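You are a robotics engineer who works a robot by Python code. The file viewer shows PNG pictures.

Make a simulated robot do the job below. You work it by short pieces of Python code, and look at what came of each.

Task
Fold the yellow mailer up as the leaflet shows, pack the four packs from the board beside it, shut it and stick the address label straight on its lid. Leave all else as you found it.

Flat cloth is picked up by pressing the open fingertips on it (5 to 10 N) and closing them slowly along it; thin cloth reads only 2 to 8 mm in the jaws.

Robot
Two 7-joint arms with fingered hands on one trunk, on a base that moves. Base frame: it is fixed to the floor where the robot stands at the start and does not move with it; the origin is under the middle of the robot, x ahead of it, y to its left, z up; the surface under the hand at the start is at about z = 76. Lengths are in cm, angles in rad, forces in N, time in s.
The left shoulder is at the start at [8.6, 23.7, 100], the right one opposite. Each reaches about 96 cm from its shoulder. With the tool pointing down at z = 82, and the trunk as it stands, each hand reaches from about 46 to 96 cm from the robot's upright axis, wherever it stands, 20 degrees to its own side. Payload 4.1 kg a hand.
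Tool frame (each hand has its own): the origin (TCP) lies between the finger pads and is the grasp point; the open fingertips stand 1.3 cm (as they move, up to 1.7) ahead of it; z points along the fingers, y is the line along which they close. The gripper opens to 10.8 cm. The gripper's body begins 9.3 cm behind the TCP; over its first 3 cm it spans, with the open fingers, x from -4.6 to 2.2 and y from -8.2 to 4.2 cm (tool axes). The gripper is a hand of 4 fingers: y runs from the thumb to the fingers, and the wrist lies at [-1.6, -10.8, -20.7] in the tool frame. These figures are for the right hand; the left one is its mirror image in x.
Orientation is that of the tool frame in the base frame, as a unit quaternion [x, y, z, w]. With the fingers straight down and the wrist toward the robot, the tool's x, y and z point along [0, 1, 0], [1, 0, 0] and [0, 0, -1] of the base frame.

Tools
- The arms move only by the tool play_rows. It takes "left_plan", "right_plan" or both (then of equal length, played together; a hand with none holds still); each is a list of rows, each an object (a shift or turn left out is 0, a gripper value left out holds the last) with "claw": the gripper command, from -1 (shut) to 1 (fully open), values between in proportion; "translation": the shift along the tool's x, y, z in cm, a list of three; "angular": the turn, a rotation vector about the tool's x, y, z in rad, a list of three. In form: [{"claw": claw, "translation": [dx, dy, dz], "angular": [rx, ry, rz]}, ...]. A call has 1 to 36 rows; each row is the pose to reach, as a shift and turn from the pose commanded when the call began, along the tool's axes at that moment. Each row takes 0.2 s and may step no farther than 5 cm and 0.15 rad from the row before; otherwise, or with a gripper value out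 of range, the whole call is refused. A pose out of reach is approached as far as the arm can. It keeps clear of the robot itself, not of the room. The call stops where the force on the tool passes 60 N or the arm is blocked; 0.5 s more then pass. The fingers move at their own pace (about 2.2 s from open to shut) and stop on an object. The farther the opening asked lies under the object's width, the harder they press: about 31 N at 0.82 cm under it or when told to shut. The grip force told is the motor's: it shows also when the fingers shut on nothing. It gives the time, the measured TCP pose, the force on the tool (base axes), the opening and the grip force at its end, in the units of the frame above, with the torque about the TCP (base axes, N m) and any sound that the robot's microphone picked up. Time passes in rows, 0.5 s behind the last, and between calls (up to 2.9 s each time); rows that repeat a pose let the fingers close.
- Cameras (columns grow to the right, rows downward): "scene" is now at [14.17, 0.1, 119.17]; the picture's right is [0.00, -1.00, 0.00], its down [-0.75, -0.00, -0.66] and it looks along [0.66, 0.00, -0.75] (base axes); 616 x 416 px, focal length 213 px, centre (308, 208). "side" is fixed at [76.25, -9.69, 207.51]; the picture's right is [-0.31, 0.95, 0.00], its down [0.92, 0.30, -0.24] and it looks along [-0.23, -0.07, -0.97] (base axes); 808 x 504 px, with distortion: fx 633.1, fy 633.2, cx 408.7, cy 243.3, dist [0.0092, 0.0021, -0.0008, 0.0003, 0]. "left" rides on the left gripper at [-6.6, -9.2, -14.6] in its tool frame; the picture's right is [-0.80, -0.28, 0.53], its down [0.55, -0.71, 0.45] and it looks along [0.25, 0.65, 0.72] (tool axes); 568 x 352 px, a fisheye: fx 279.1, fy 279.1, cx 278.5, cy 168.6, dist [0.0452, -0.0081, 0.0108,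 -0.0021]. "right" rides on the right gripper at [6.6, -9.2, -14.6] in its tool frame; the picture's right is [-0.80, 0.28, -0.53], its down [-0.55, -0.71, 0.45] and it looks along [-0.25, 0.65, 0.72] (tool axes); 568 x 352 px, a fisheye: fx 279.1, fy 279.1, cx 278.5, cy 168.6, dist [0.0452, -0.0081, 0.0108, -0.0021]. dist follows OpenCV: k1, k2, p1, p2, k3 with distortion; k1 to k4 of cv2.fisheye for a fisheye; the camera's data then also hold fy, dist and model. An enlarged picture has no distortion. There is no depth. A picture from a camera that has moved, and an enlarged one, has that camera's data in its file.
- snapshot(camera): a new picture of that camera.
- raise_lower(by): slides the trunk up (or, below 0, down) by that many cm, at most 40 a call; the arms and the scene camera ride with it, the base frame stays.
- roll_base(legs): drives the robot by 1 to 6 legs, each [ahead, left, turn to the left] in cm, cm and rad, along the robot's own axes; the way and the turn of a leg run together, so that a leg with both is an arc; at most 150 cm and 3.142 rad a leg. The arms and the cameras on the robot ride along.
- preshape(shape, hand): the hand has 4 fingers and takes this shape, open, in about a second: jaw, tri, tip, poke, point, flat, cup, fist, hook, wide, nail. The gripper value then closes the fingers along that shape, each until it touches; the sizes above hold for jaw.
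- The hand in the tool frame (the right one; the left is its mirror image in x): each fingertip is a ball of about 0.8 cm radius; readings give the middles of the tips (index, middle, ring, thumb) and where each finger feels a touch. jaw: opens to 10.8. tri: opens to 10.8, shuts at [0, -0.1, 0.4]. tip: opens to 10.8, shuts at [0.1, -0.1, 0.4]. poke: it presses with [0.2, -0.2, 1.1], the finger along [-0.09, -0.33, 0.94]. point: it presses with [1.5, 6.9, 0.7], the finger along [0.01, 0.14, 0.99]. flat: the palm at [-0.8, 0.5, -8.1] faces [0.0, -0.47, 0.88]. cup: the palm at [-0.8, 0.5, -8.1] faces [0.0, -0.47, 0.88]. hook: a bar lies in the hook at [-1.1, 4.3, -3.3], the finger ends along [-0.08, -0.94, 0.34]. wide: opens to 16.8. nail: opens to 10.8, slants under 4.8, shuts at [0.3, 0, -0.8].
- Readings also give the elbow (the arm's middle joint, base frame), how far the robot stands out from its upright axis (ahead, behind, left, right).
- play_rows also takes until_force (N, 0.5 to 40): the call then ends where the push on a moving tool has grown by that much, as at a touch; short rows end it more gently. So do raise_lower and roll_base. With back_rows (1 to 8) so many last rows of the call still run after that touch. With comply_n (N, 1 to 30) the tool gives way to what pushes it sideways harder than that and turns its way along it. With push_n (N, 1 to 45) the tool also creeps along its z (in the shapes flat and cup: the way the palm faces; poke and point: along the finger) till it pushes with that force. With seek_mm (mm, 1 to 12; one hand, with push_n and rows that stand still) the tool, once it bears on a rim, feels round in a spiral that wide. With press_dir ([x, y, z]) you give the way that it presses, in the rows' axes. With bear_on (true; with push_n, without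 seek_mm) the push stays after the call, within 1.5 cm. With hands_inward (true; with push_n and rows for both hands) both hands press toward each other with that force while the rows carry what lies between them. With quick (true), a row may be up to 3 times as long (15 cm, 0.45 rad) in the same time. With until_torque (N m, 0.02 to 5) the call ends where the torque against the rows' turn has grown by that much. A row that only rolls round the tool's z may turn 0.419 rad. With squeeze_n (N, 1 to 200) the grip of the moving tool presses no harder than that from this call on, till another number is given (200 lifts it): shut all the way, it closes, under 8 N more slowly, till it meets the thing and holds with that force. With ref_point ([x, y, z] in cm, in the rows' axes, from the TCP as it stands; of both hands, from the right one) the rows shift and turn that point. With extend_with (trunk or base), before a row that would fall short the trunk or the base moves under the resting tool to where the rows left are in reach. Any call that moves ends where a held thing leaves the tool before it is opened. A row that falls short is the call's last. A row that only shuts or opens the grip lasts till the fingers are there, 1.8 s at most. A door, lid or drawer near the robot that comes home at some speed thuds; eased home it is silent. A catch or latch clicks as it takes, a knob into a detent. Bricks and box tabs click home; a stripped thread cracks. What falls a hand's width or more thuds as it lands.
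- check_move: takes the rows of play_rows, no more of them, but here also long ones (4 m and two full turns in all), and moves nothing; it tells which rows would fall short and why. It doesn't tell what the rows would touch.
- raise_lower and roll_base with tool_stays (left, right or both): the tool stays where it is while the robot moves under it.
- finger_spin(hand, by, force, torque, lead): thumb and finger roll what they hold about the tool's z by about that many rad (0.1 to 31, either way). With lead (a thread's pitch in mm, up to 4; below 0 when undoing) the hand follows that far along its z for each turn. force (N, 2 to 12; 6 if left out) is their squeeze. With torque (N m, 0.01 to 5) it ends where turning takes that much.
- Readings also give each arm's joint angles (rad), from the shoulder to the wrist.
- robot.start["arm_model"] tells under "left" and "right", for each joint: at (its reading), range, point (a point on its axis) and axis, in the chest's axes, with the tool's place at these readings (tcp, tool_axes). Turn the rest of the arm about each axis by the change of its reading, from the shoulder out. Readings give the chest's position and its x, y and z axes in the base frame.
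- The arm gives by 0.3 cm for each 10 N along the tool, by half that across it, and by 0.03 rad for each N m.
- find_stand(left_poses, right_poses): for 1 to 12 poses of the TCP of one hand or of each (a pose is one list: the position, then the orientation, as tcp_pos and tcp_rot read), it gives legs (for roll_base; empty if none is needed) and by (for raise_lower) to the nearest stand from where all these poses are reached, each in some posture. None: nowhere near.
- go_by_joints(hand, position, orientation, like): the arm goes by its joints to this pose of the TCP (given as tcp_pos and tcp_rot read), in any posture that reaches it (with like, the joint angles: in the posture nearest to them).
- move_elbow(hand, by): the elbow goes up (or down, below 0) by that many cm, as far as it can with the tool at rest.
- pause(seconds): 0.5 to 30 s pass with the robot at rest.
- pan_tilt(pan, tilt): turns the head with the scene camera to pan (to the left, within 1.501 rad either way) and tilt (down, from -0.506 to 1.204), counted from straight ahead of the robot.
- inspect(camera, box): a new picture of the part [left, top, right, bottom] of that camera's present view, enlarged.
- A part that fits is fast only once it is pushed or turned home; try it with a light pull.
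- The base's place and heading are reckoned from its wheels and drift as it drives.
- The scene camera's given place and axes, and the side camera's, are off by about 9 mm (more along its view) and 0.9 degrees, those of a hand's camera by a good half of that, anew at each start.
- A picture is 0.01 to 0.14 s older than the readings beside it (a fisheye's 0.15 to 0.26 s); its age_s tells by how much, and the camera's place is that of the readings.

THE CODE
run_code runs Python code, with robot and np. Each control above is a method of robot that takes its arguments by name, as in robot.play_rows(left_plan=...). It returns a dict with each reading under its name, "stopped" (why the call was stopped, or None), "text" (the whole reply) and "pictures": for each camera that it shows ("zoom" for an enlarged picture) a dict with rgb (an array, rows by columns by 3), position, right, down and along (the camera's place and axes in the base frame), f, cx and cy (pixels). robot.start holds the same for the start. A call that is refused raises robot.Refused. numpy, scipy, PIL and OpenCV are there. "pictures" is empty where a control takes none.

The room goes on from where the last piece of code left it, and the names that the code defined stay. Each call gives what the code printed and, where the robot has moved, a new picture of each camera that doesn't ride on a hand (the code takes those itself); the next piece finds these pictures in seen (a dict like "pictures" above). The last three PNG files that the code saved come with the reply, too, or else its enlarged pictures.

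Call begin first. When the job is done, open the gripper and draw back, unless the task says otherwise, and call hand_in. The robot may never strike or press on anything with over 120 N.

Request:
begin()

```text
The code runs in /workdir/runs/start0.
clock: 0.0
left_tcp_pos: [59.52, 35.07, 94.98]
left_tcp_rot: [0.708, 0.707, -0.001, 0.0]
left_force: [0.3, 0.5, -0.5]
left_wrist_torque: [0.0, -0.02, 0.0]
left_width: 10.76
left_grip_force: 0.1
left_shape: jaw
left_fingertips: [[-0.99, 6.06, 0.4], [1.0, 6.14, 0.43], [2.84, 6.2, -0.04], [0.67, -6.08, 0.11]]
left_joint angles: [0.824, 1.124, -0.194, 2.176, 1.138, -1.829, 0.857]
left_elbow: [30.14, 54.93, 92.94]
right_tcp_pos: [53.82, -15.91, 104.92]
right_tcp_rot: [0.707, 0.707, -0.001, 0.0]
right_force: [-0.1, 0.3, -0.3]
right_wrist_torque: [-0.01, 0.03, 0.03]
right_width: 10.75
right_grip_force: 0.1
right_shape: jaw
right_fingertips: [[0.95, 6.17, 0.41], [-1.01, 6.22, 0.41], [-2.8, 6.15, 0.03], [-0.69, -6.09, 0.15]]
right_joint angles: [1.604, 1.112, -0.75, 1.89, -1.738, 1.81, -2.075]
right_elbow: [36.87, -47.35, 112.26]
trunk travel left (down, up): [-50.0, 44.0]
robot x, y, heading: [0.12, -0.11, -0.0]
stands out: [67.7, 28.9, 63.3, 55.2]
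chest position: [0.31, 0.01, 99.29]
chest axes: [[1.0, 0.0, -0.0039], [0.0, 1.0, -0.0006], [0.0039, 0.0006, 1.0]]
head pan, tilt: [0.003, 0.843]
at 0 s; pictures: scene, side
```

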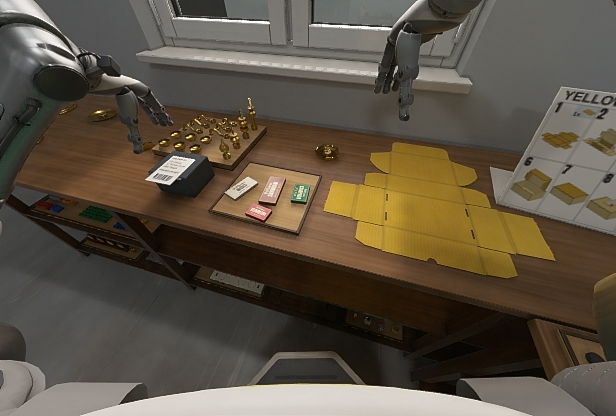

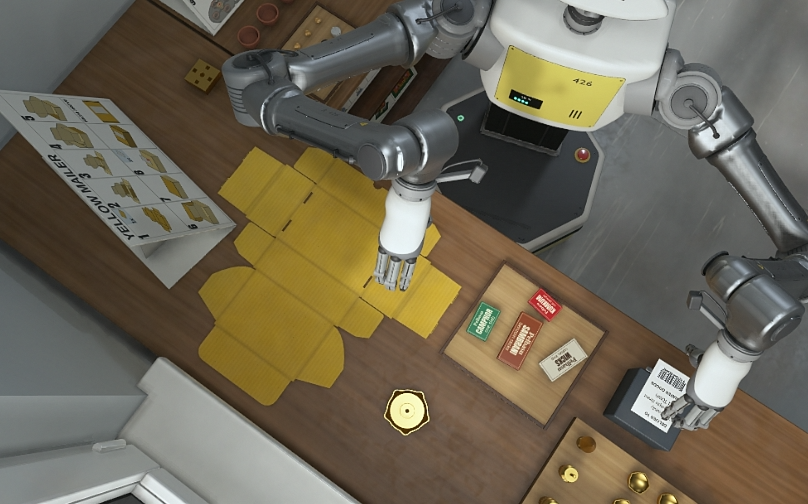

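```python
from PIL import Image
print(robot.start.keys())
print(robot.start['arm_model'])
r=robot.pan_tilt(pan=-0.75,tilt=0.5)
print(r['text'])
r=robot.inspect(camera='side',box=[0,80,250,300])
Image.fromarray(r['pictures']['zoom']['rgb']).save('z1.png')
```

```text
dict_keys(['stopped', 'text', 'clock', 'left_tcp_pos', 'left_tcp_rot', 'left_force', 'left_wrist_torque', 'left_width', 'left_grip_force', 'left_shape', 'left_fingertips', 'left_joint angles', 'left_elbow', 'right_tcp_pos', 'right_tcp_rot', 'right_force', 'right_wrist_torque', 'right_width', 'right_grip_force', 'right_shape', 'right_fingertips', 'right_joint angles', 'right_elbow', 'trunk travel left (down, up)', 'robot x, y, heading', 'stands out', 'chest position', 'chest axes', 'head pan, tilt', 'pictures', 'arm_model'])
{'left': {'at': [0.82345, 1.12469, -0.19303, 2.17573, 1.13743, -1.82911, 0.85678], 'range': [[-1.15192, 2.96706], [-0.40143, 2.56563], [-2.56563, 2.56563], [0.03491, 2.51327], [-2.86234, 2.86234], [-2.00713, 2.00713], [-3.00197, 3.00197]], 'point': [[6.61, 16.51, 0.07], [8.2, 23.66, 0.74], [13.93, 33.29, -1.8], [29.72, 54.78, -5.97], [36.07, 48.67, 0.66], [47.81, 36.54, 16.83], [51.15, 36.54, 12.46]], 'axis': [[0.0012, -0.9552, -0.296], [0.677, -0.2171, 0.7032], [-0.4987, -0.838, 0.2214], [0.4013, -0.4496, -0.798], [-0.3484, 0.7308, -0.5869], [-0.6004, -0.6549, -0.4591], [-0.607, -0.0006, 0.7947]], 'slides': [False, False, False, False, False, False, False], 'tcp': [58.77, 34.93, -3.79], 'tool_axes': [[-0.0004, 1.0, 0.0005], [1.0, 0.0004, 0.0065], [0.0065, 0.0005, -1.0]]}, 'right': {'at': [1.60396, 1.11212, -0.75102, 1.88984, -1.73765, 1.80938, -2.0752], 'range': [[-1.15192, 2.96706], [-0.40143, 2.56563], [-2.56563, 2.56563], [0.03491, 2.51327], [-2.86234, 2.86234], [-2.00713, 2.00713], [-3.00197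, 3.00197]], 'point': [[6.61, -16.62, 0.05], [8.78, -23.32, 2.2], [16.66, -31.21, 4.94], [36.54, -47.5, 13.15], [41.49, -39.91, 19.44], [42.11, -17.67, 26.59], [45.45, -17.67, 22.22]], 'axis': [[-0.0012, -0.9555, 0.295], [0.0369, -0.2948, -0.9548], [0.6866, -0.6868, 0.2386], [-0.5559, -0.2844, 0.7811], [0.2295, 0.8506, 0.4731], [-0.6955, 0.4834, -0.5316], [0.6074, 0.0002, -0.7944]], 'slides': [False, False, False, False, False, False, False], 'tcp': [53.07, -16.04, 5.97], 'tool_axes': [[-0.0001, 1.0, 0.0002], [1.0, 0.0001, 0.007], [0.007, 0.0002, -1.0]]}}
clock: 1.5
left_tcp_pos: [59.54, 35.08, 94.97]
left_tcp_rot: [0.708, 0.707, -0.002, 0.0]
left_force: [0.1, 0.5, -0.7]
left_wrist_torque: [-0.04, 0.02, 0.01]
left_width: 10.76
left_grip_force: 0.0
left_shape: jaw
left_fingertips: [[-0.99, 6.06, 0.4], [1.0, 6.14, 0.43], [2.84, 6.2, -0.04], [0.67, -6.08, 0.11]]
left_joint angles: [0.824, 1.124, -0.194, 2.175, 1.138, -1.829, 0.857]
left_elbow: [30.14, 54.93, 92.94]
right_tcp_pos: [53.84, -15.95, 104.95]
right_tcp_rot: [0.707, 0.707, -0.002, 0.0]
right_force: [-0.6, 1.1, -0.7]
right_wrist_torque: [-0.01, -0.01, -0.01]
right_width: 10.75
right_grip_force: 0.0
right_shape: jaw
right_fingertips: [[0.95, 6.17, 0.41], [-1.01, 6.22, 0.41], [-2.8, 6.15, 0.03], [-0.69, -6.09, 0.15]]
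right_joint angles: [1.604, 1.114, -0.75, 1.888, -1.737, 1.81, -2.077]
right_elbow: [36.62, -47.33, 112.08]
trunk travel left (down, up): [-50.0, 44.0]
robot x, y, heading: [0.12, -0.11, -0.0]
stands out: [67.7, 28.9, 63.3, 55.3]
chest position: [0.31, 0.01, 99.29]
chest axes: [[1.0, 0.0, -0.0039], [0.0, 1.0, -0.0005], [0.0039, 0.0005, 1.0]]
head pan, tilt: [-0.75, 0.497]
at 2 s; pictures: scene, side, z1.png
```

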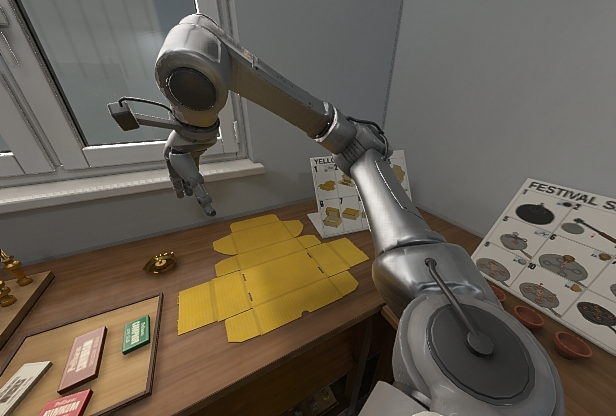

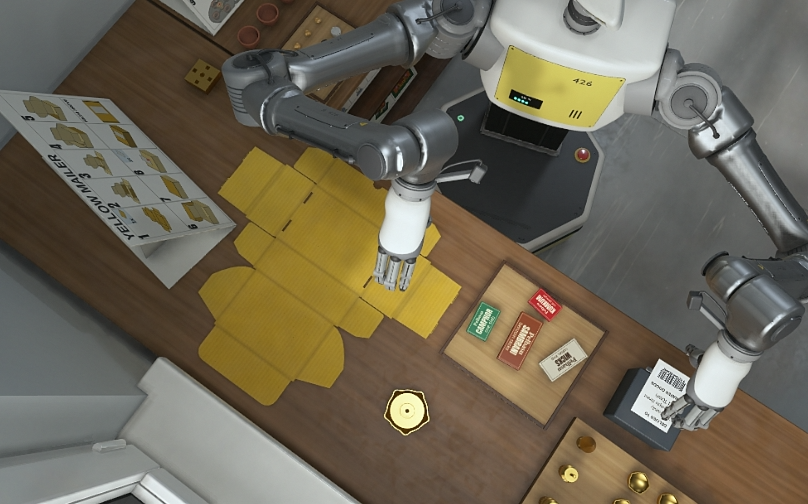

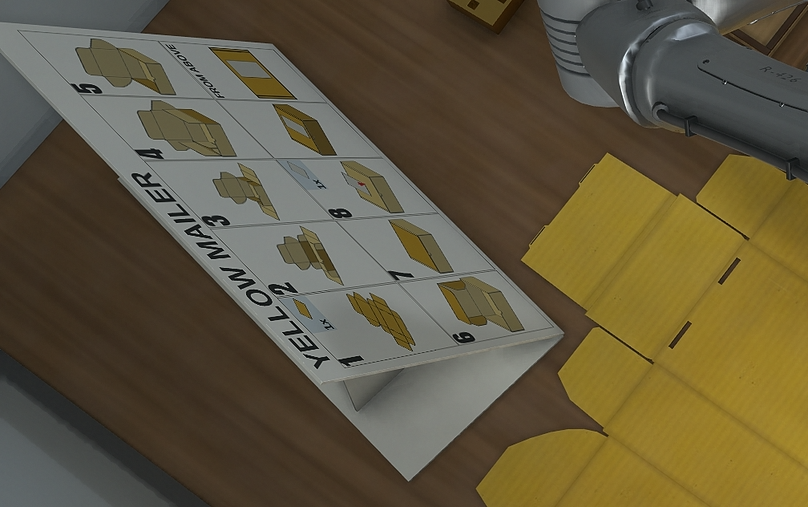

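```python
import cv2
from scipy.spatial.transform import Rotation as Rot, Slerp
np.set_printoptions(precision=2,suppress=True,linewidth=150)
def save(img,name,scale=1):
    if isinstance(img,dict): img=img['rgb']
    im=Image.fromarray(np.ascontiguousarray(img))
    if scale!=1: im=im.resize((int(im.width*scale),int(im.height*scale)),Image.LANCZOS)
    im.save(name)
def snap(cam,name=None,scale=1):
    r=robot.snapshot(camera=cam)
    p=r['pictures'][cam]
    if name: save(p,name,scale)
    return p
def zoom(cam,box,name=None):
    r=robot.inspect(camera=cam,box=[int(b) for b in box])
    p=r['pictures']['zoom']
    if name: save(p,name)
    return p
p=snap('right','r.png'); print({k:v for k,v in p.items() if k!='rgb'})
p=snap('left','l.png')
p=zoom('side',[180,130,480,420],'z1.png'); print({k:v for k,v in p.items() if k!='rgb'})
print({k:v for k,v in seen['side'].items() if k!='rgb'})
```

```text
{'position': array([ 44.63,  -9.43, 119.38]), 'right': array([ 0.29, -0.8 ,  0.53]), 'down': array([-0.71, -0.55, -0.45]), 'along': array([ 0.65, -0.25, -0.72]), 'f': 279.1, 'cx': 278.5, 'cy': 168.6, 'fy': 279.1, 'dist': array([ 0.05, -0.01,  0.01, -0.  ]), 'model': 'fisheye', 'age_s': 0.237}
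{'position': array([ 76.25,  -9.69, 207.51]), 'right': array([-0.31,  0.95,  0.  ]), 'down': array([ 0.92,  0.3 , -0.24]), 'along': array([-0.23, -0.07, -0.97]), 'f': 1106.7, 'cx': 541.3, 'cy': 197.7, 'age_s': 0.085}
{'position': array([ 76.25,  -9.69, 207.51]), 'right': array([-0.31,  0.95,  0.  ]), 'down': array([ 0.92,  0.3 , -0.24]), 'along': array([-0.23, -0.07, -0.97]), 'f': 633.1, 'cx': 408.7, 'cy': 243.3, 'fy': 633.2, 'dist': array([ 0.01,  0.  , -0.  ,  0.  ,  0.  ]), 'model': 'radial', 'age_s': 0.085}
at 2 s; pictures: r.png, l.png, z1.png
```

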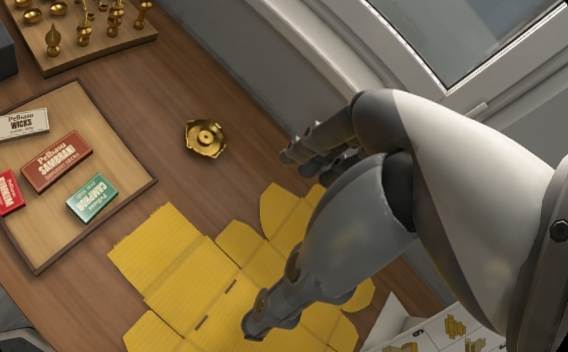

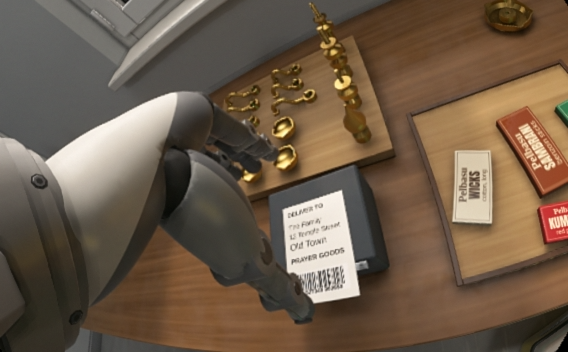

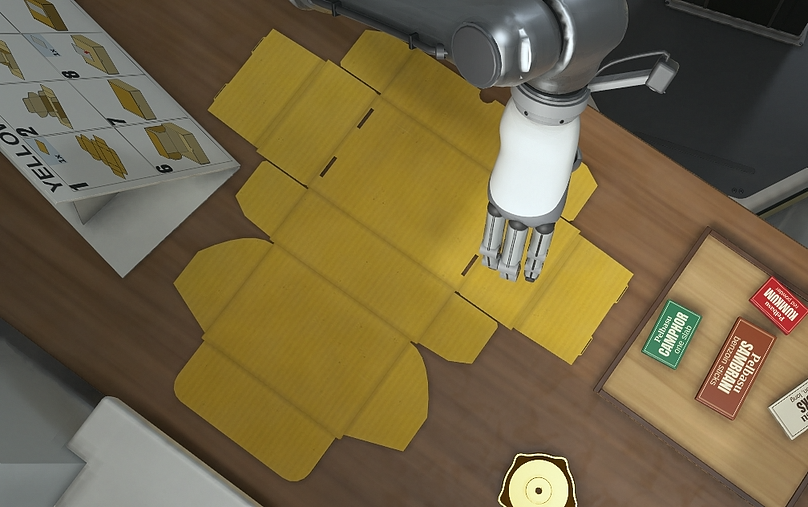

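```python
S={}
def upd(r):
    for k,v in r.items():
        if k not in('pictures','text'): S[k]=v
    return r
def pose(h): return np.array(S[h+'_tcp_pos'],float), Rot.from_quat(S[h+'_tcp_rot'])
def brief(r,hands=('left','right')):
    s='t=%.1f stopped=%s'%(r.get('clock',-1),r.get('stopped'))
    for h in hands:
        if h+'_tcp_pos' in r:
            s+='\n %s pos %s F %s T %s w %.2f g %.1f'%(h,np.array(r[h+'_tcp_pos']),np.array(r[h+'_force']),np.array(r[h+'_wrist_torque']),r[h+'_width'],r[h+'_grip_force'])
    known=('clock','left_','right_','trunk','robot x','stands','chest','head')
    for l in r['text'].split('\n'):
        if not l.startswith(known) or 'touch' in l or 'mean' in l: s+='\n  | '+l
    print(s)
def ray(p,u,v):
    x=(u-p['cx'])/p['f']; y=(v-p['cy'])/p.get('fy',p['f'])
    m=p.get('model')
    if m=='fisheye':
        K=np.eye(3)
        th_d=np.hypot(x,y); k=p['dist']; th=th_d
        for _ in range(20):
            th=th_d/(1+k[0]*th**2+k[1]*th**4+k[2]*th**6+k[3]*th**8)
        s=np.sin(th)/max(th_d,1e-9)
        d=np.array([x*s,y*s,np.cos(th)])
    elif m=='radial':
        q=cv2.undistortPoints(np.array([[[x,y]]],float),np.eye(3),np.array(p['dist'],float))[0,0]
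        d=np.array([q[0],q[1],1])
    else: d=np.array([x,y,1])
    R=np.array([p['right'],p['down'],p['along']]).T
    d=R@d
    return np.array(p['position'],float),d/np.linalg.norm(d)
def onz(p,u,v,z):
    o,d=ray(p,u,v); return o+d*(z-o[2])/d[2]
def proj(p,P):
    P=np.atleast_2d(np.array(P,float))
    R=np.array([p['right'],p['down'],p['along']])
    c=(P-np.array(p['position']))@R.T
    m=p.get('model')
    if m=='fisheye':
        rr=np.hypot(c[:,0],c[:,1]); th=np.arctan2(rr,c[:,2]); k=p['dist']
        td=th*(1+k[0]*th**2+k[1]*th**4+k[2]*th**6+k[3]*th**8)
        x=c[:,0]/np.maximum(rr,1e-9)*td; y=c[:,1]/np.maximum(rr,1e-9)*td
    else:
        x=c[:,0]/c[:,2]; y=c[:,1]/c[:,2]
        if m=='radial':
            k1,k2,p1,p2,k3=p['dist']; r2=x*x+y*y; f=1+k1*r2+k2*r2**2+k3*r2**3
            x,y=x*f+2*p1*x*y+p2*(r2+2*x*x), y*f+p1*(r2+2*y*y)+2*p2*x*y
    return np.c_[p['cx']+p['f']*x,p['cy']+p.get('fy',p['f'])*y]
def tri(obs):
    A=np.zeros((3,3));b=np.zeros(3);rs=[]
    for p,u,v in obs:
        o,d=ray(p,u,v); M=np.eye(3)-np.outer(d,d); A+=M;b+=M@o; rs.append((o,M))
    X=np.linalg.solve(A,b)
    return X,[float(np.linalg.norm(M@(X-o))) for o,M in rs]
r=upd(robot.move_elbow(hand='right',by=-22)); brief(r); print(S['right_elbow'])
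print([k for k in r])
p=snap('scene','s.png')
```

```text
t=2.5 stopped=None
 left pos [59.51 35.07 94.97] F [ 0.9 -0.1 -0.1] T [ 0.   -0.01  0.  ] w 10.76 g 0.2
 right pos [ 53.8  -15.96 104.94] F [-0.3  0.5 -0.8] T [0.   0.   0.03] w 10.75 g 0.1
  | right hand out of reach, approached as far as the arm can: row 1
[40.33, -45.04, 107.66]
['stopped', 'text', 'clock', 'left_tcp_pos', 'left_tcp_rot', 'left_force', 'left_wrist_torque', 'left_width', 'left_grip_force', 'left_shape', 'left_fingertips', 'left_joint angles', 'left_elbow', 'right_tcp_pos', 'right_tcp_rot', 'right_force', 'right_wrist_torque', 'right_width', 'right_grip_force', 'right_shape', 'right_fingertips', 'right_joint angles', 'right_elbow', 'right hand out of reach, approached as far as the arm can', 'trunk travel left (down, up)', 'robot x, y, heading', 'stands out', 'chest position', 'chest axes', 'head pan, tilt', 'pictures']
at 2 s; pictures: scene, side, s.png
```

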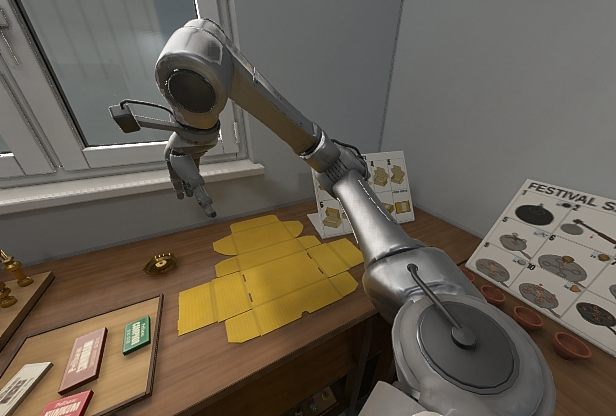

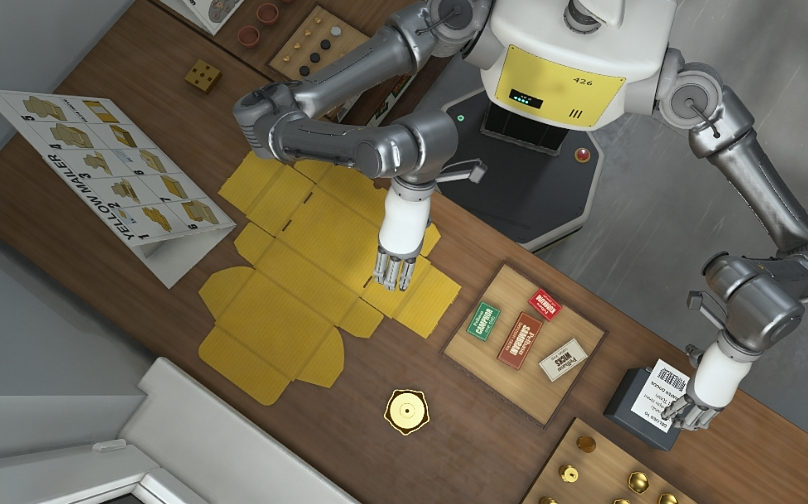

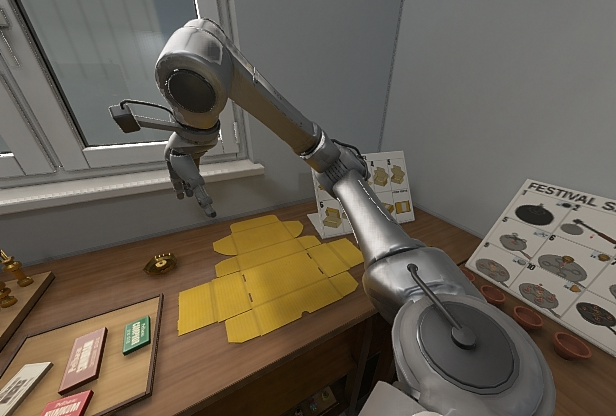

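```python
sd=seen['side']; sc0=robot.start['pictures']['scene']
pts={'leaf_bl':(235,224),'leaf_foot':(170,289),'tab_r1':(255,147),'tab_r2':(218,189),'tab_l1':(461,285),'tab_l2':(428,338),'lidfar1':(200,355),'lidfar2':(272,405),
'board1':(505,263),'board2':(607,332),'board3':(545,428),'board4':(442,350),'diya':(408,411),'edge1':(440,193),'edge2':(800,412),'edge0':(268,78),'wall':(0,240),'wall2':(155,358),'printer':(645,410)}
for k,(u,v) in pts.items(): print(k,onz(sd,u,v,76))
print(tri([(sd,461,285),(sc0,324,210)]),tri([(sd,428,338),(sc0,332,181)]),tri([(sd,255,147),(sc0,555,260)]))
print(tri([(sd,235,224),(sc0,497,204)]),tri([(sd,128,245),(sc0,561,87)]))
```

```text
leaf_bl [ 52.98 -56.63  76.  ]
leaf_foot [ 70.39 -64.32  76.  ]
tab_r1 [ 35.1 -59.   76. ]
tab_r2 [ 46.76 -63.1   76.  ]
tab_l1 [50.64 -6.46 76.  ]
tab_l2 [63.35 -9.71 76.  ]
lidfar1 [ 81.11 -53.08  76.  ]
lidfar2 [ 85.83 -35.5   76.  ]
board1 [43.22  1.04 76.  ]
board2 [50.71 25.07 76.  ]
board3 [73.11 17.87 76.  ]
board4 [64.79 -6.23 76.  ]
diya [78.47 -9.12 76.  ]
edge1 [ 32.59 -16.73  76.  ]
edge2 [54.28 65.4  76.  ]
edge0 [ 18.47 -62.3   76.  ]
wall [  71.83 -102.87   76.  ]
wall2 [ 84.52 -61.58  76.  ]
printer [63.52 36.   76.  ]
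(array([50.91, -5.23, 76.66]), [1.2507305397498376, 1.250730539749839]) (array([63.5 , -8.39, 75.71]), [1.3304745443003403, 1.3304745443003394]) (array([ 36.53, -57.61,  75.59]), [1.972934835467799, 1.9729348354678113])
(array([ 54.19, -55.04,  75.3 ]), [2.112125561580558, 2.112125561580568]) (array([ 68.21, -61.61, 101.2 ]), [2.410685050089315, 2.4106850500893264])
at 2 s; pictures: none, as the robot has not moved
```

```python
R0=Rot.from_matrix(np.array([[0,1,0],[1,0,0],[0,0,-1]],float).T)
def ori(yaw=0,pitch=0,roll=0):
    return Rot.from_euler('z',yaw,degrees=True)*Rot.from_euler('y',-pitch,degrees=True)*Rot.from_euler('x',roll,degrees=True)*R0
def interp(p0,r0,wps,step,astep):
    # wps: list of (pos,rot,claw); returns list of (pos,rot,claw)
    out=[]
    for w in wps:
        p1=p0 if w[0] is None else np.array(w[0],float); r1=r0 if w[1] is None else w[1]
        c=w[2] if len(w)>2 else None
        dv=(r0.inv()*r1).as_rotvec()
        n=max(1,int(np.ceil(np.linalg.norm(p1-p0)/step-1e-6)),int(np.ceil(np.linalg.norm(dv)/astep-1e-6)))
        for i in range(1,n+1):
            out.append((p0+(p1-p0)*i/n, r0*Rot.from_rotvec(dv*i/n), c))
        p0,r0=p1,r1
    return out
def torows(h,path,base=None):
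    p0,r0=base or pose(h); rows=[]
    for p,r,c in path:
        d={'translation':[float(x) for x in r0.inv().apply(p-p0)],'angular':[float(x) for x in (r0.inv()*r).as_rotvec()]}
        if c is not None: d['claw']=float(c)
        rows.append(d)
    return rows
def go(L=None,R=None,step=3.0,astep=0.12,quiet=False,hold=0,**kw):
    paths={}
    for h,w in(('left',L),('right',R)):
        if w is None: continue
        if isinstance(w,tuple): w=[w]
        paths[h]=interp(*pose(h),w,step,astep)
    n=max(len(v) for v in paths.values())+hold
    for h in paths: paths[h]+= [paths[h][-1]]*(n-len(paths[h]))
    for i in range(0,n,36):
        a={h+'_plan':torows(h,paths[h][i:i+36]) for h in paths}
        r=upd(robot.play_rows(**a,**kw))
        if r['stopped'] or 'out of reach' in r['text']: break
    if not quiet or r['stopped'] or 'out of reach' in r['text']: brief(r,tuple(paths))
    return r
def chk(L=None,R=None):
    a={}
    for h,w in(('left',L),('right',R)):
        if w is None: continue
        if isinstance(w,tuple): w=[w]
        a[h+'_plan']=torows(h,[(np.array(x[0],float),x[1],None) for x in w])
    r=robot.check_move(**a); print(r['text']); return r
chk(R=([62,-10,100],ori(10,50)))
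r=go(R=([62,-10,100],ori(10,50)))
print(S['right_elbow'],S['right_joint angles'])
r=upd(robot.move_elbow(hand='right',by=-12)); brief(r); print(S['right_elbow'])
```

```text
every row is in reach
right fingertips at the last pose, as now bent (base frame): [[66.0, -8.4, 104.4], [66.4, -10.3, 104.5], [66.4, -12.1, 104.8], [58.4, -11.4, 95.2]]
t=5.1 stopped=None
 right pos [61.87 -9.92 99.94] F [-0.2  0.   0. ] T [0.   0.04 0.  ] w 10.76 g 0.2
  | right joints allow a turn about the tool's z of: [0.698, -1.047]
[37.63, -48.66, 100.42] [1.229, 1.035, -0.716, 2.361, -2.78, 1.445, -1.89]
t=6.2 stopped=None
 left pos [59.55 35.08 94.97] F [ 0.3  0.4 -0.3] T [-0.02  0.02 -0.02] w 10.76 g 0.0
 right pos [61.89 -9.95 99.96] F [0.5 0.  0.5] T [0.01 0.01 0.  ] w 10.76 g 0.0
[38.56, -45.25, 88.97]
at 6 s; pictures: scene, side
```

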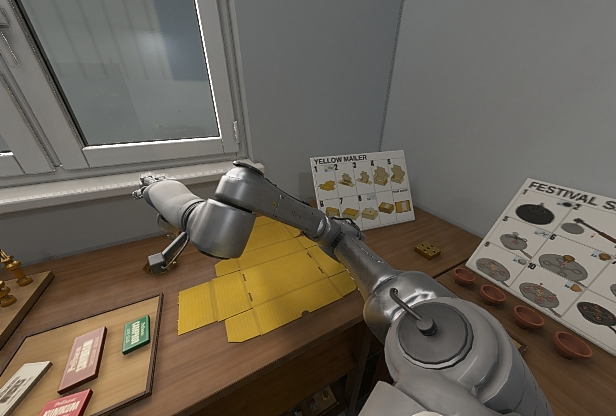

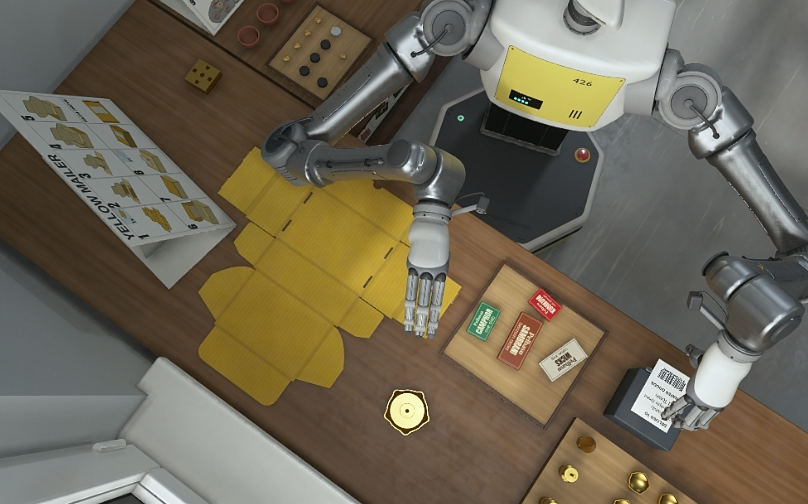

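```python
p=zoom('scene',[305,145,420,235]); save(p,'z1.png',2)
p=zoom('side',[0,85,135,190]); save(p,'z2.png',1.5)
p=zoom('side',[90,150,235,255]); save(p,'z3.png',1.5)
```

```text
at 6 s; pictures: z1.png, z2.png, z3.png
```

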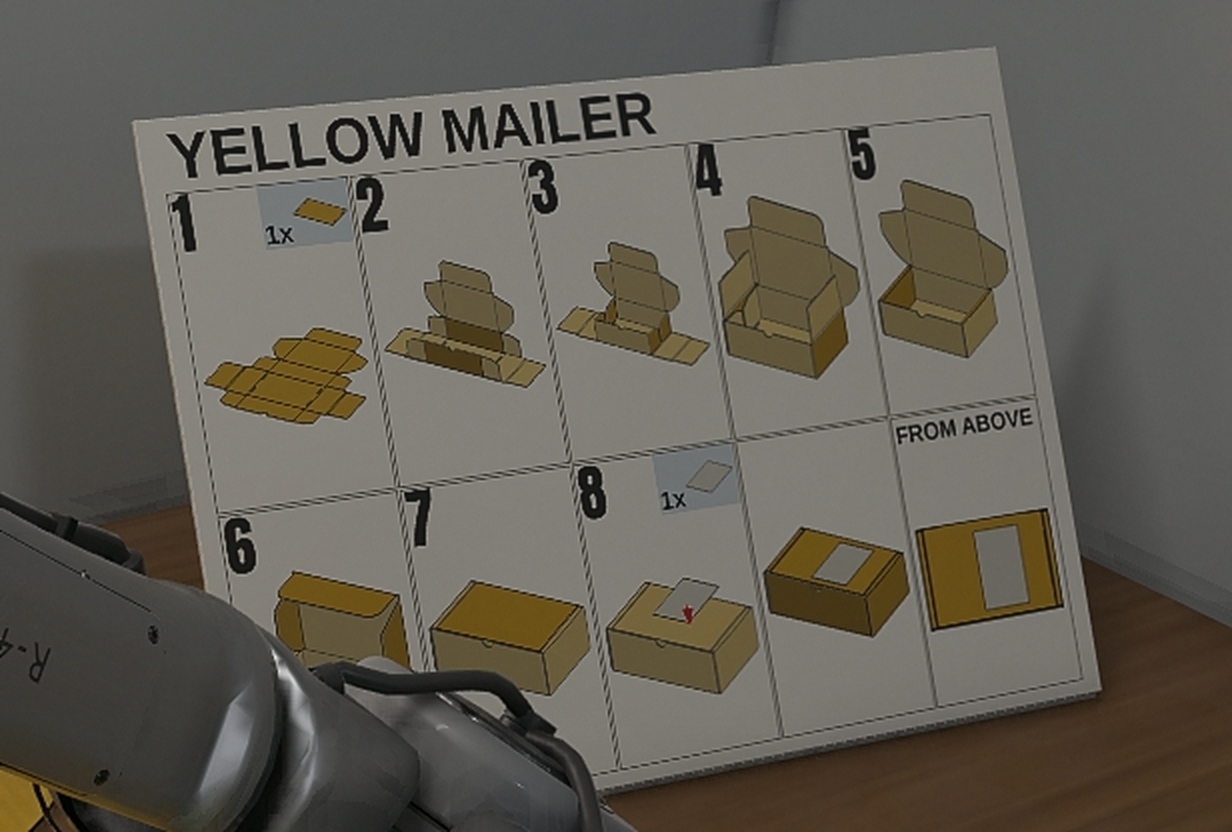

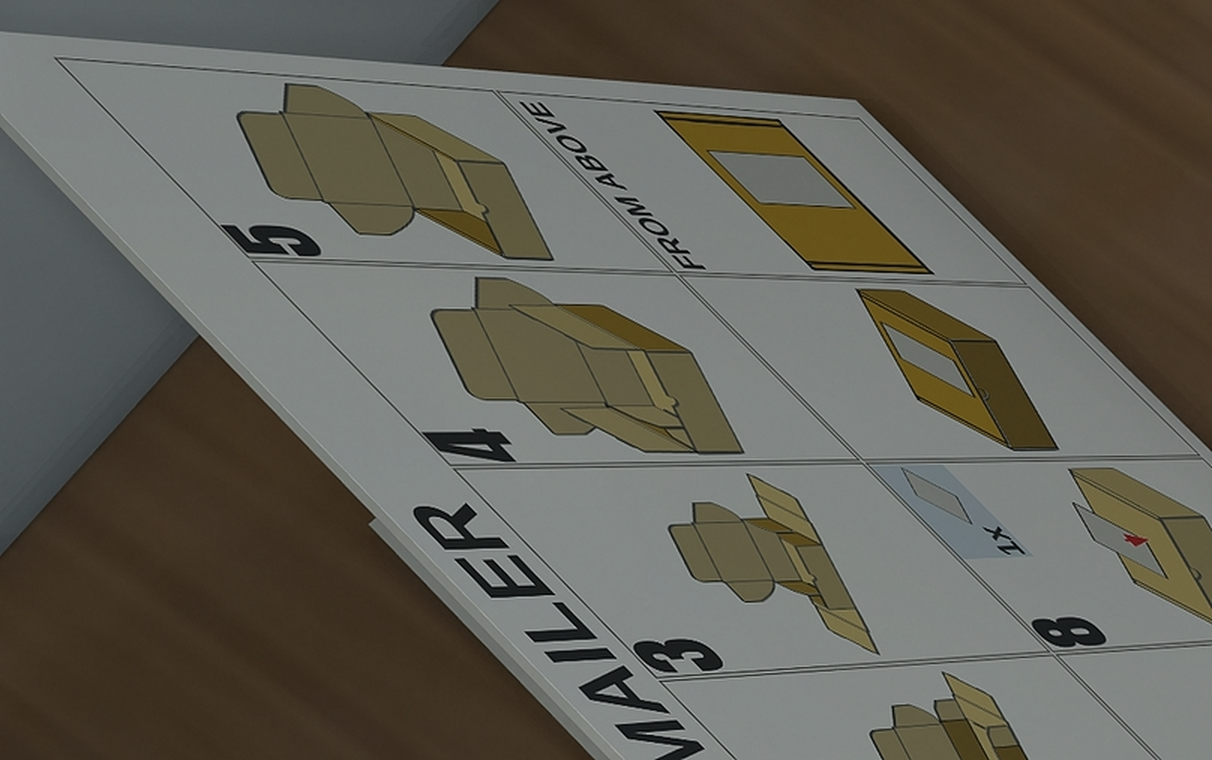

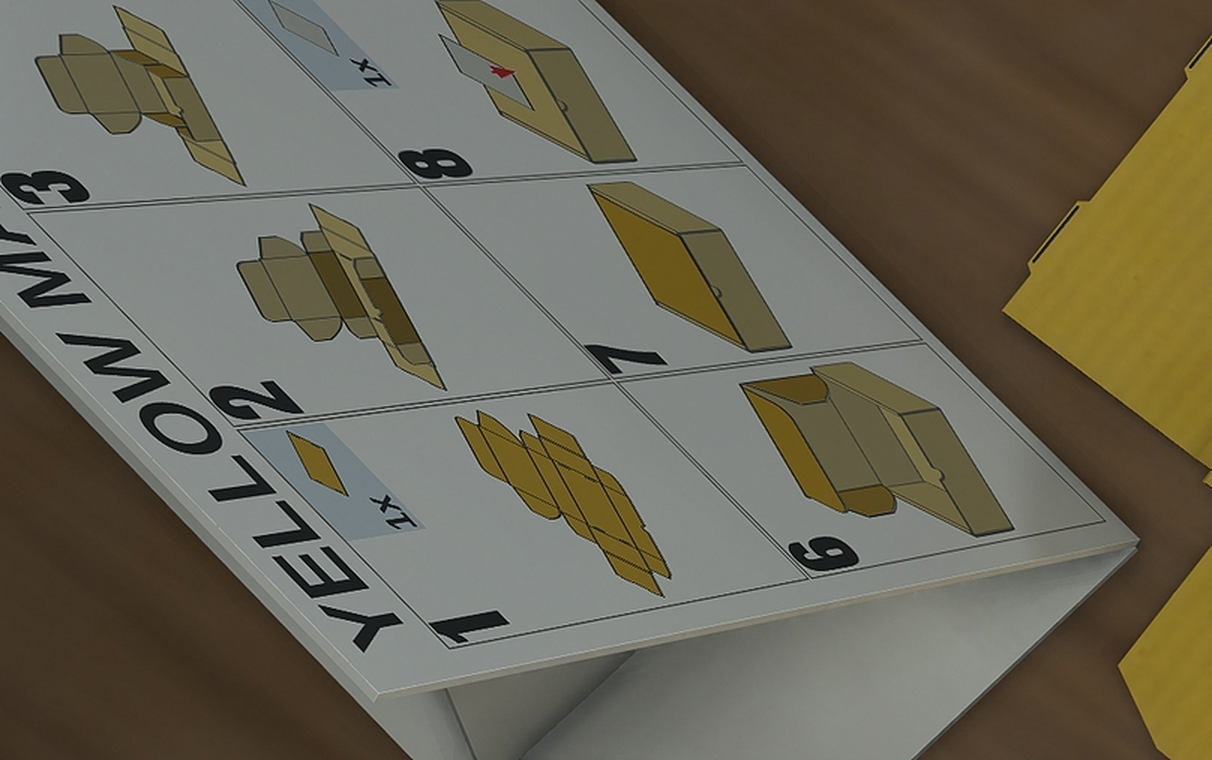

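```python
p=zoom('scene',[360,183,412,220]); save(p,'z1.png',1.6)
p=zoom('scene',[335,155,405,190]); save(p,'z2.png',2)
p=zoom('side',[600,340,720,470]); save(p,'z3.png',1.3)
```

```text
at 6 s; pictures: z1.png, z2.png, z3.png
```

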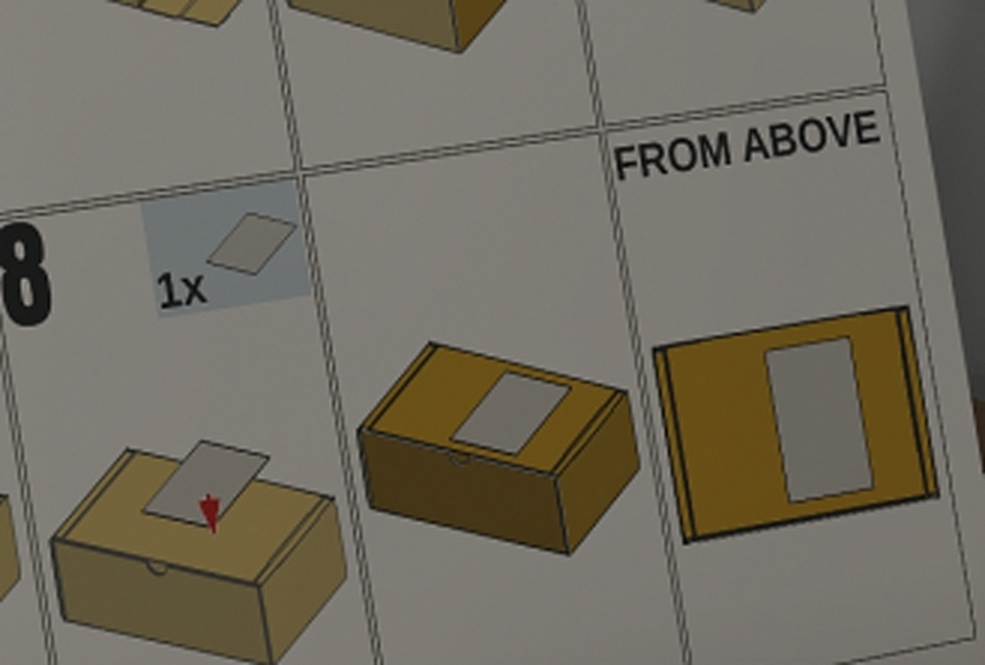

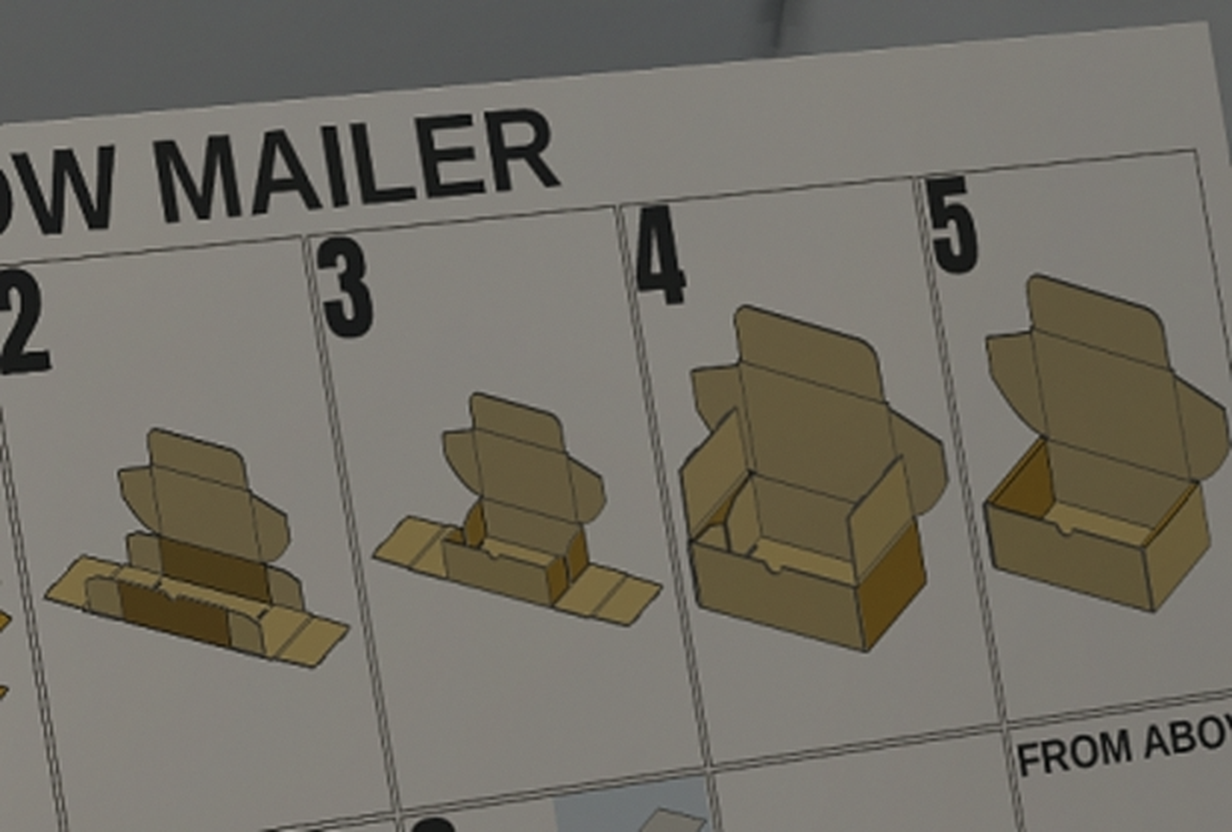

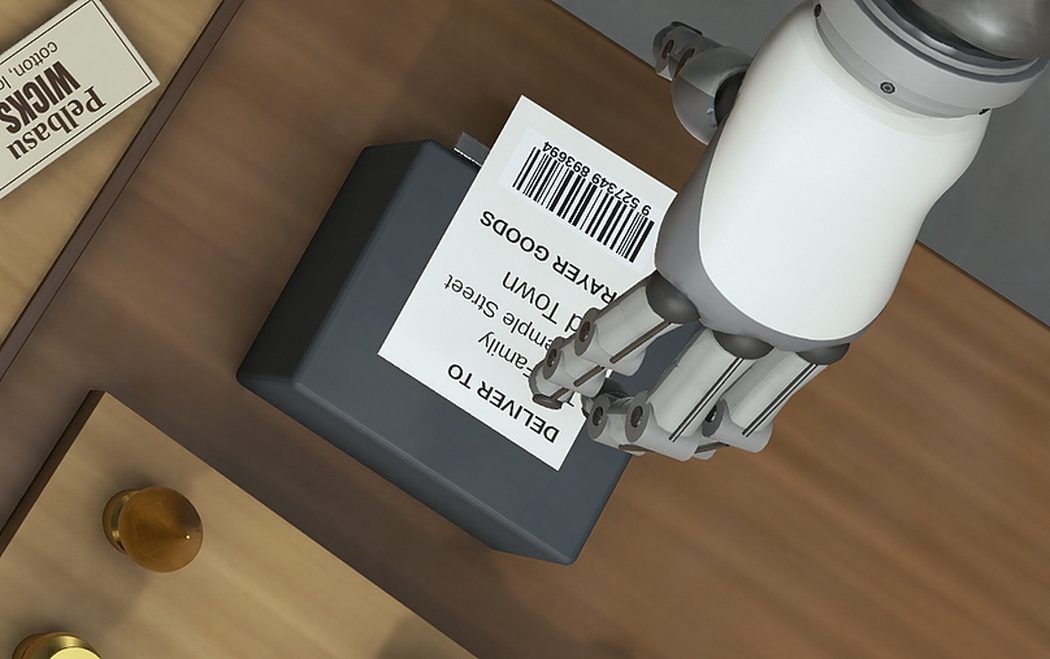

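```python
sc=seen['scene']; sd=seen['side']
for k,(u,v) in {'yl_bl':(322,238),'yl_br':(415,219),'fest_bl':(466,266),'fest_b2':(615,357),'dice':(428,253),'cup':(464,280)}.items(): print(k,onz(sc,u,v,76))
for k,(u,v) in {'yl_br':(112,99),'fest_bl':(212,36),'dice':(202,75),'corner':(268,78),'sideedge':(385,120),'e2':(420,75)}.items(): print(k,onz(sd,u,v,76))
print(tri([(sd,128,245),(sc,310,157)]),tri([(sd,-6,90),(sc,403,150)]))
o,d=ray(sc,528,177); print([o+d*t for t in (70,80,90,100)])
upd(robot.pan_tilt(pan=-1.3,tilt=0.75));
```

```text
yl_bl [ 55.05 -53.29  76.  ]
yl_br [ 37.82 -91.23  76.  ]
fest_bl [ 15.49 -75.23  76.  ]
fest_b2 [-12.16 -67.75  76.  ]
dice [ 25.72 -72.95  76.  ]
cup [ 14.3  -68.45  76.  ]
yl_br [ 34.33 -93.88  76.  ]
fest_bl [ 12.52 -78.48  76.  ]
dice [ 22.46 -76.88  76.  ]
corner [ 18.47 -62.3   76.  ]
sideedge [ 20.   -33.62  76.  ]
e2 [  6.99 -29.54  76.  ]
(array([ 67.83, -61.46, 102.27]), [1.8540229803706303, 1.8540229803706618]) (array([ 49.38, -96.08, 102.59]), [1.8114382621495055, 1.811438262149521])
[array([ 12.37, -74.82, 105.56]), array([ 12.29, -84.53, 103.14]), array([ 12.2 , -94.23, 100.73]), array([  12.12, -103.93,   98.31])]
at 8 s; pictures: scene, side
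```

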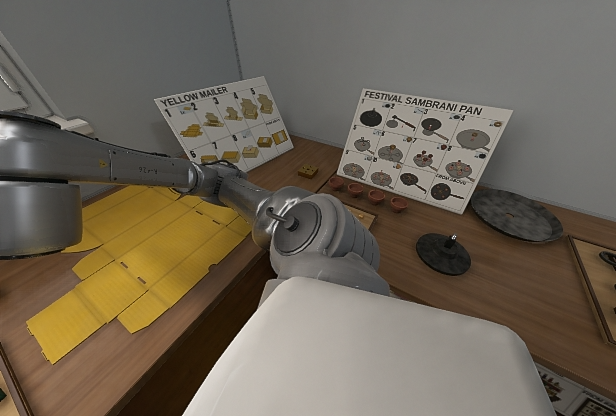

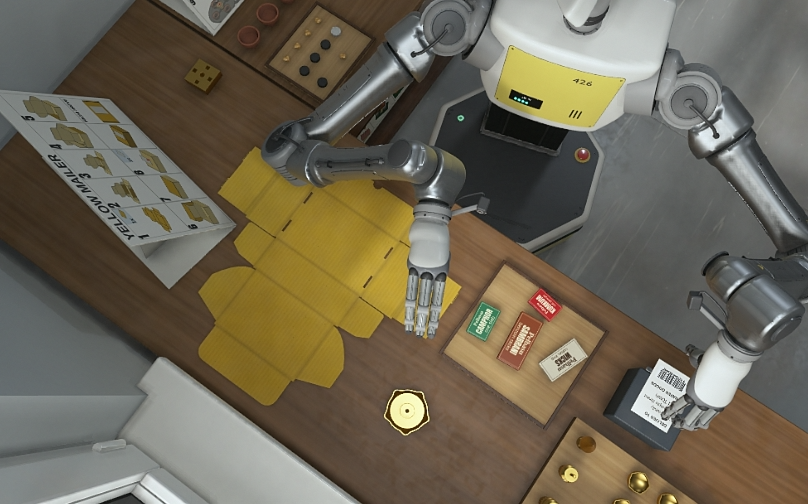

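```python
p=zoom('side',[300,0,640,260],'z1.png')
p2=zoom('scene',[300,150,616,416],'z2.png')
```

```text
at 8 s; pictures: z1.png, z2.png
```

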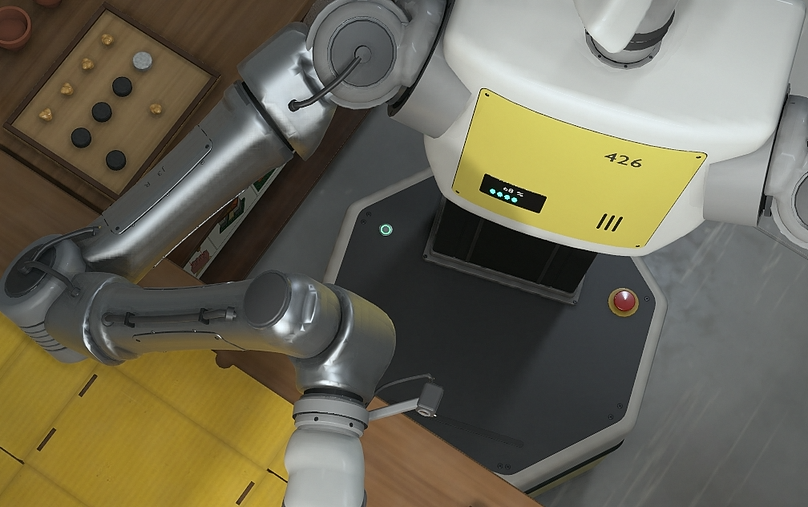

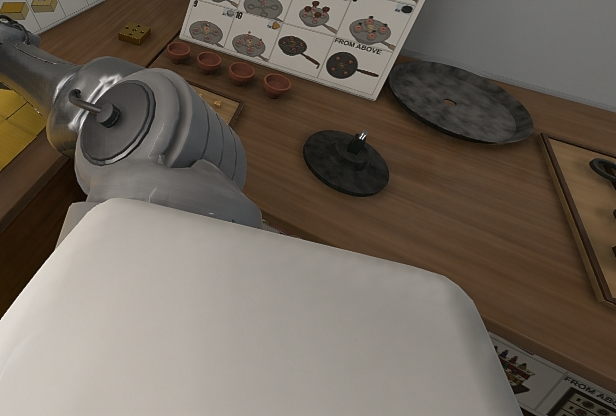

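```python
for z in (22,28,34):
    print(z,[onz(p,u,v,z)[:2] for u,v in [(350,203),(667,305),(621,424),(510,484),(640,258)]])
print([onz(p,u,v,76)[:2] for u,v in [(183,267),(340,105),(0,150),(500,475)]])
print([onz(p2,u,v,76)[:2] for u,v in [(485,333),(616,385)]])
```

```text
22 [array([-13.83, -27.79]), array([-12.58,  25.69]), array([ 8.91, 23.6 ]), array([23.56,  9.71]), array([-19.11,  19.6 ])]
28 [array([-10.92, -27.21]), array([-9.71, 24.54]), array([11.09, 22.52]), array([25.26,  9.08]), array([-16.02,  18.66])]
34 [array([ -8.  , -26.62]), array([-6.84, 23.4 ]), array([13.27, 21.45]), array([26.97,  8.46]), array([-12.94,  17.71])]
[array([ 25.9 , -38.29]), array([  0.72, -27.4 ]), array([ 18.64, -63.5 ]), array([38.26,  2.75])]
[array([-26.79, -27.35]), array([-37.4 , -25.88])]
at 8 s; pictures: none, as the robot has not moved
```

```python
r=upd(robot.raise_lower(by=12)); brief(r)
r=upd(robot.roll_base(legs=[[0,0,-0.42]])); brief(r); print(S['robot x, y, heading'])
r=upd(robot.pan_tilt(pan=-0.15,tilt=0.85))
```

```text
t=9.6 stopped=None
 left pos [ 59.69  34.96 106.89] F [0.  0.5 0.9] T [-0.02 -0.01  0.  ] w 10.76 g 0.1
 right pos [ 62.05 -10.04 111.92] F [-0.1 -0.5 -0.6] T [0.02 0.02 0.02] w 10.76 g 0.0
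t=11.4 stopped=None
 left pos [ 68.6    8.55 106.93] F [ 0.5  0.  -0.3] T [0. 0. 0.] w 10.76 g 0.1
 right pos [ 52.89 -33.69 112.02] F [-0.4  0.6 -0.6] T [ 0.03 -0.02  0.01] w 10.76 g 0.0
[-0.28, -0.3, -0.409]
at 13 s; pictures: scene, side
```

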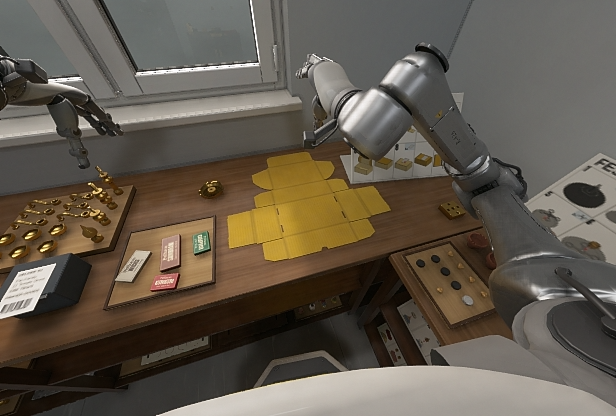

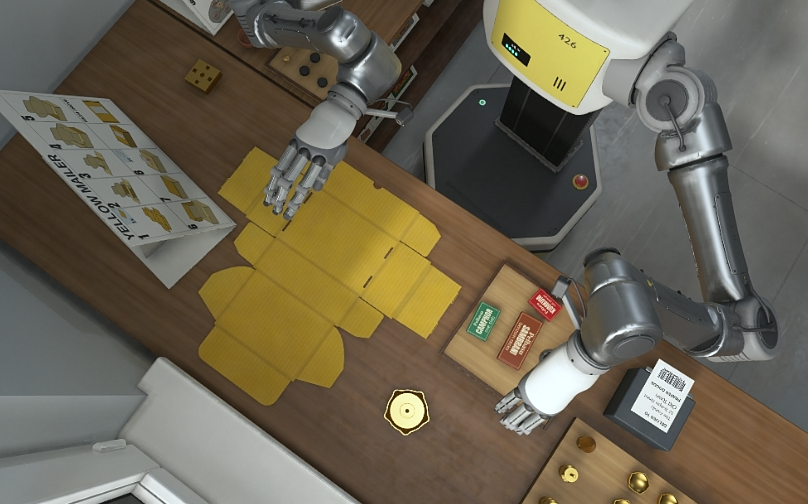

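```python
p=zoom('scene',[220,145,400,267]); save(p,'z1.png',2)
p=zoom('scene',[222,200,302,265]); save(p,'z2.png',2)
p=zoom('side',[340,170,470,345]); save(p,'z3.png',1.6)
```

```text
at 13 s; pictures: z1.png, z2.png, z3.png
```

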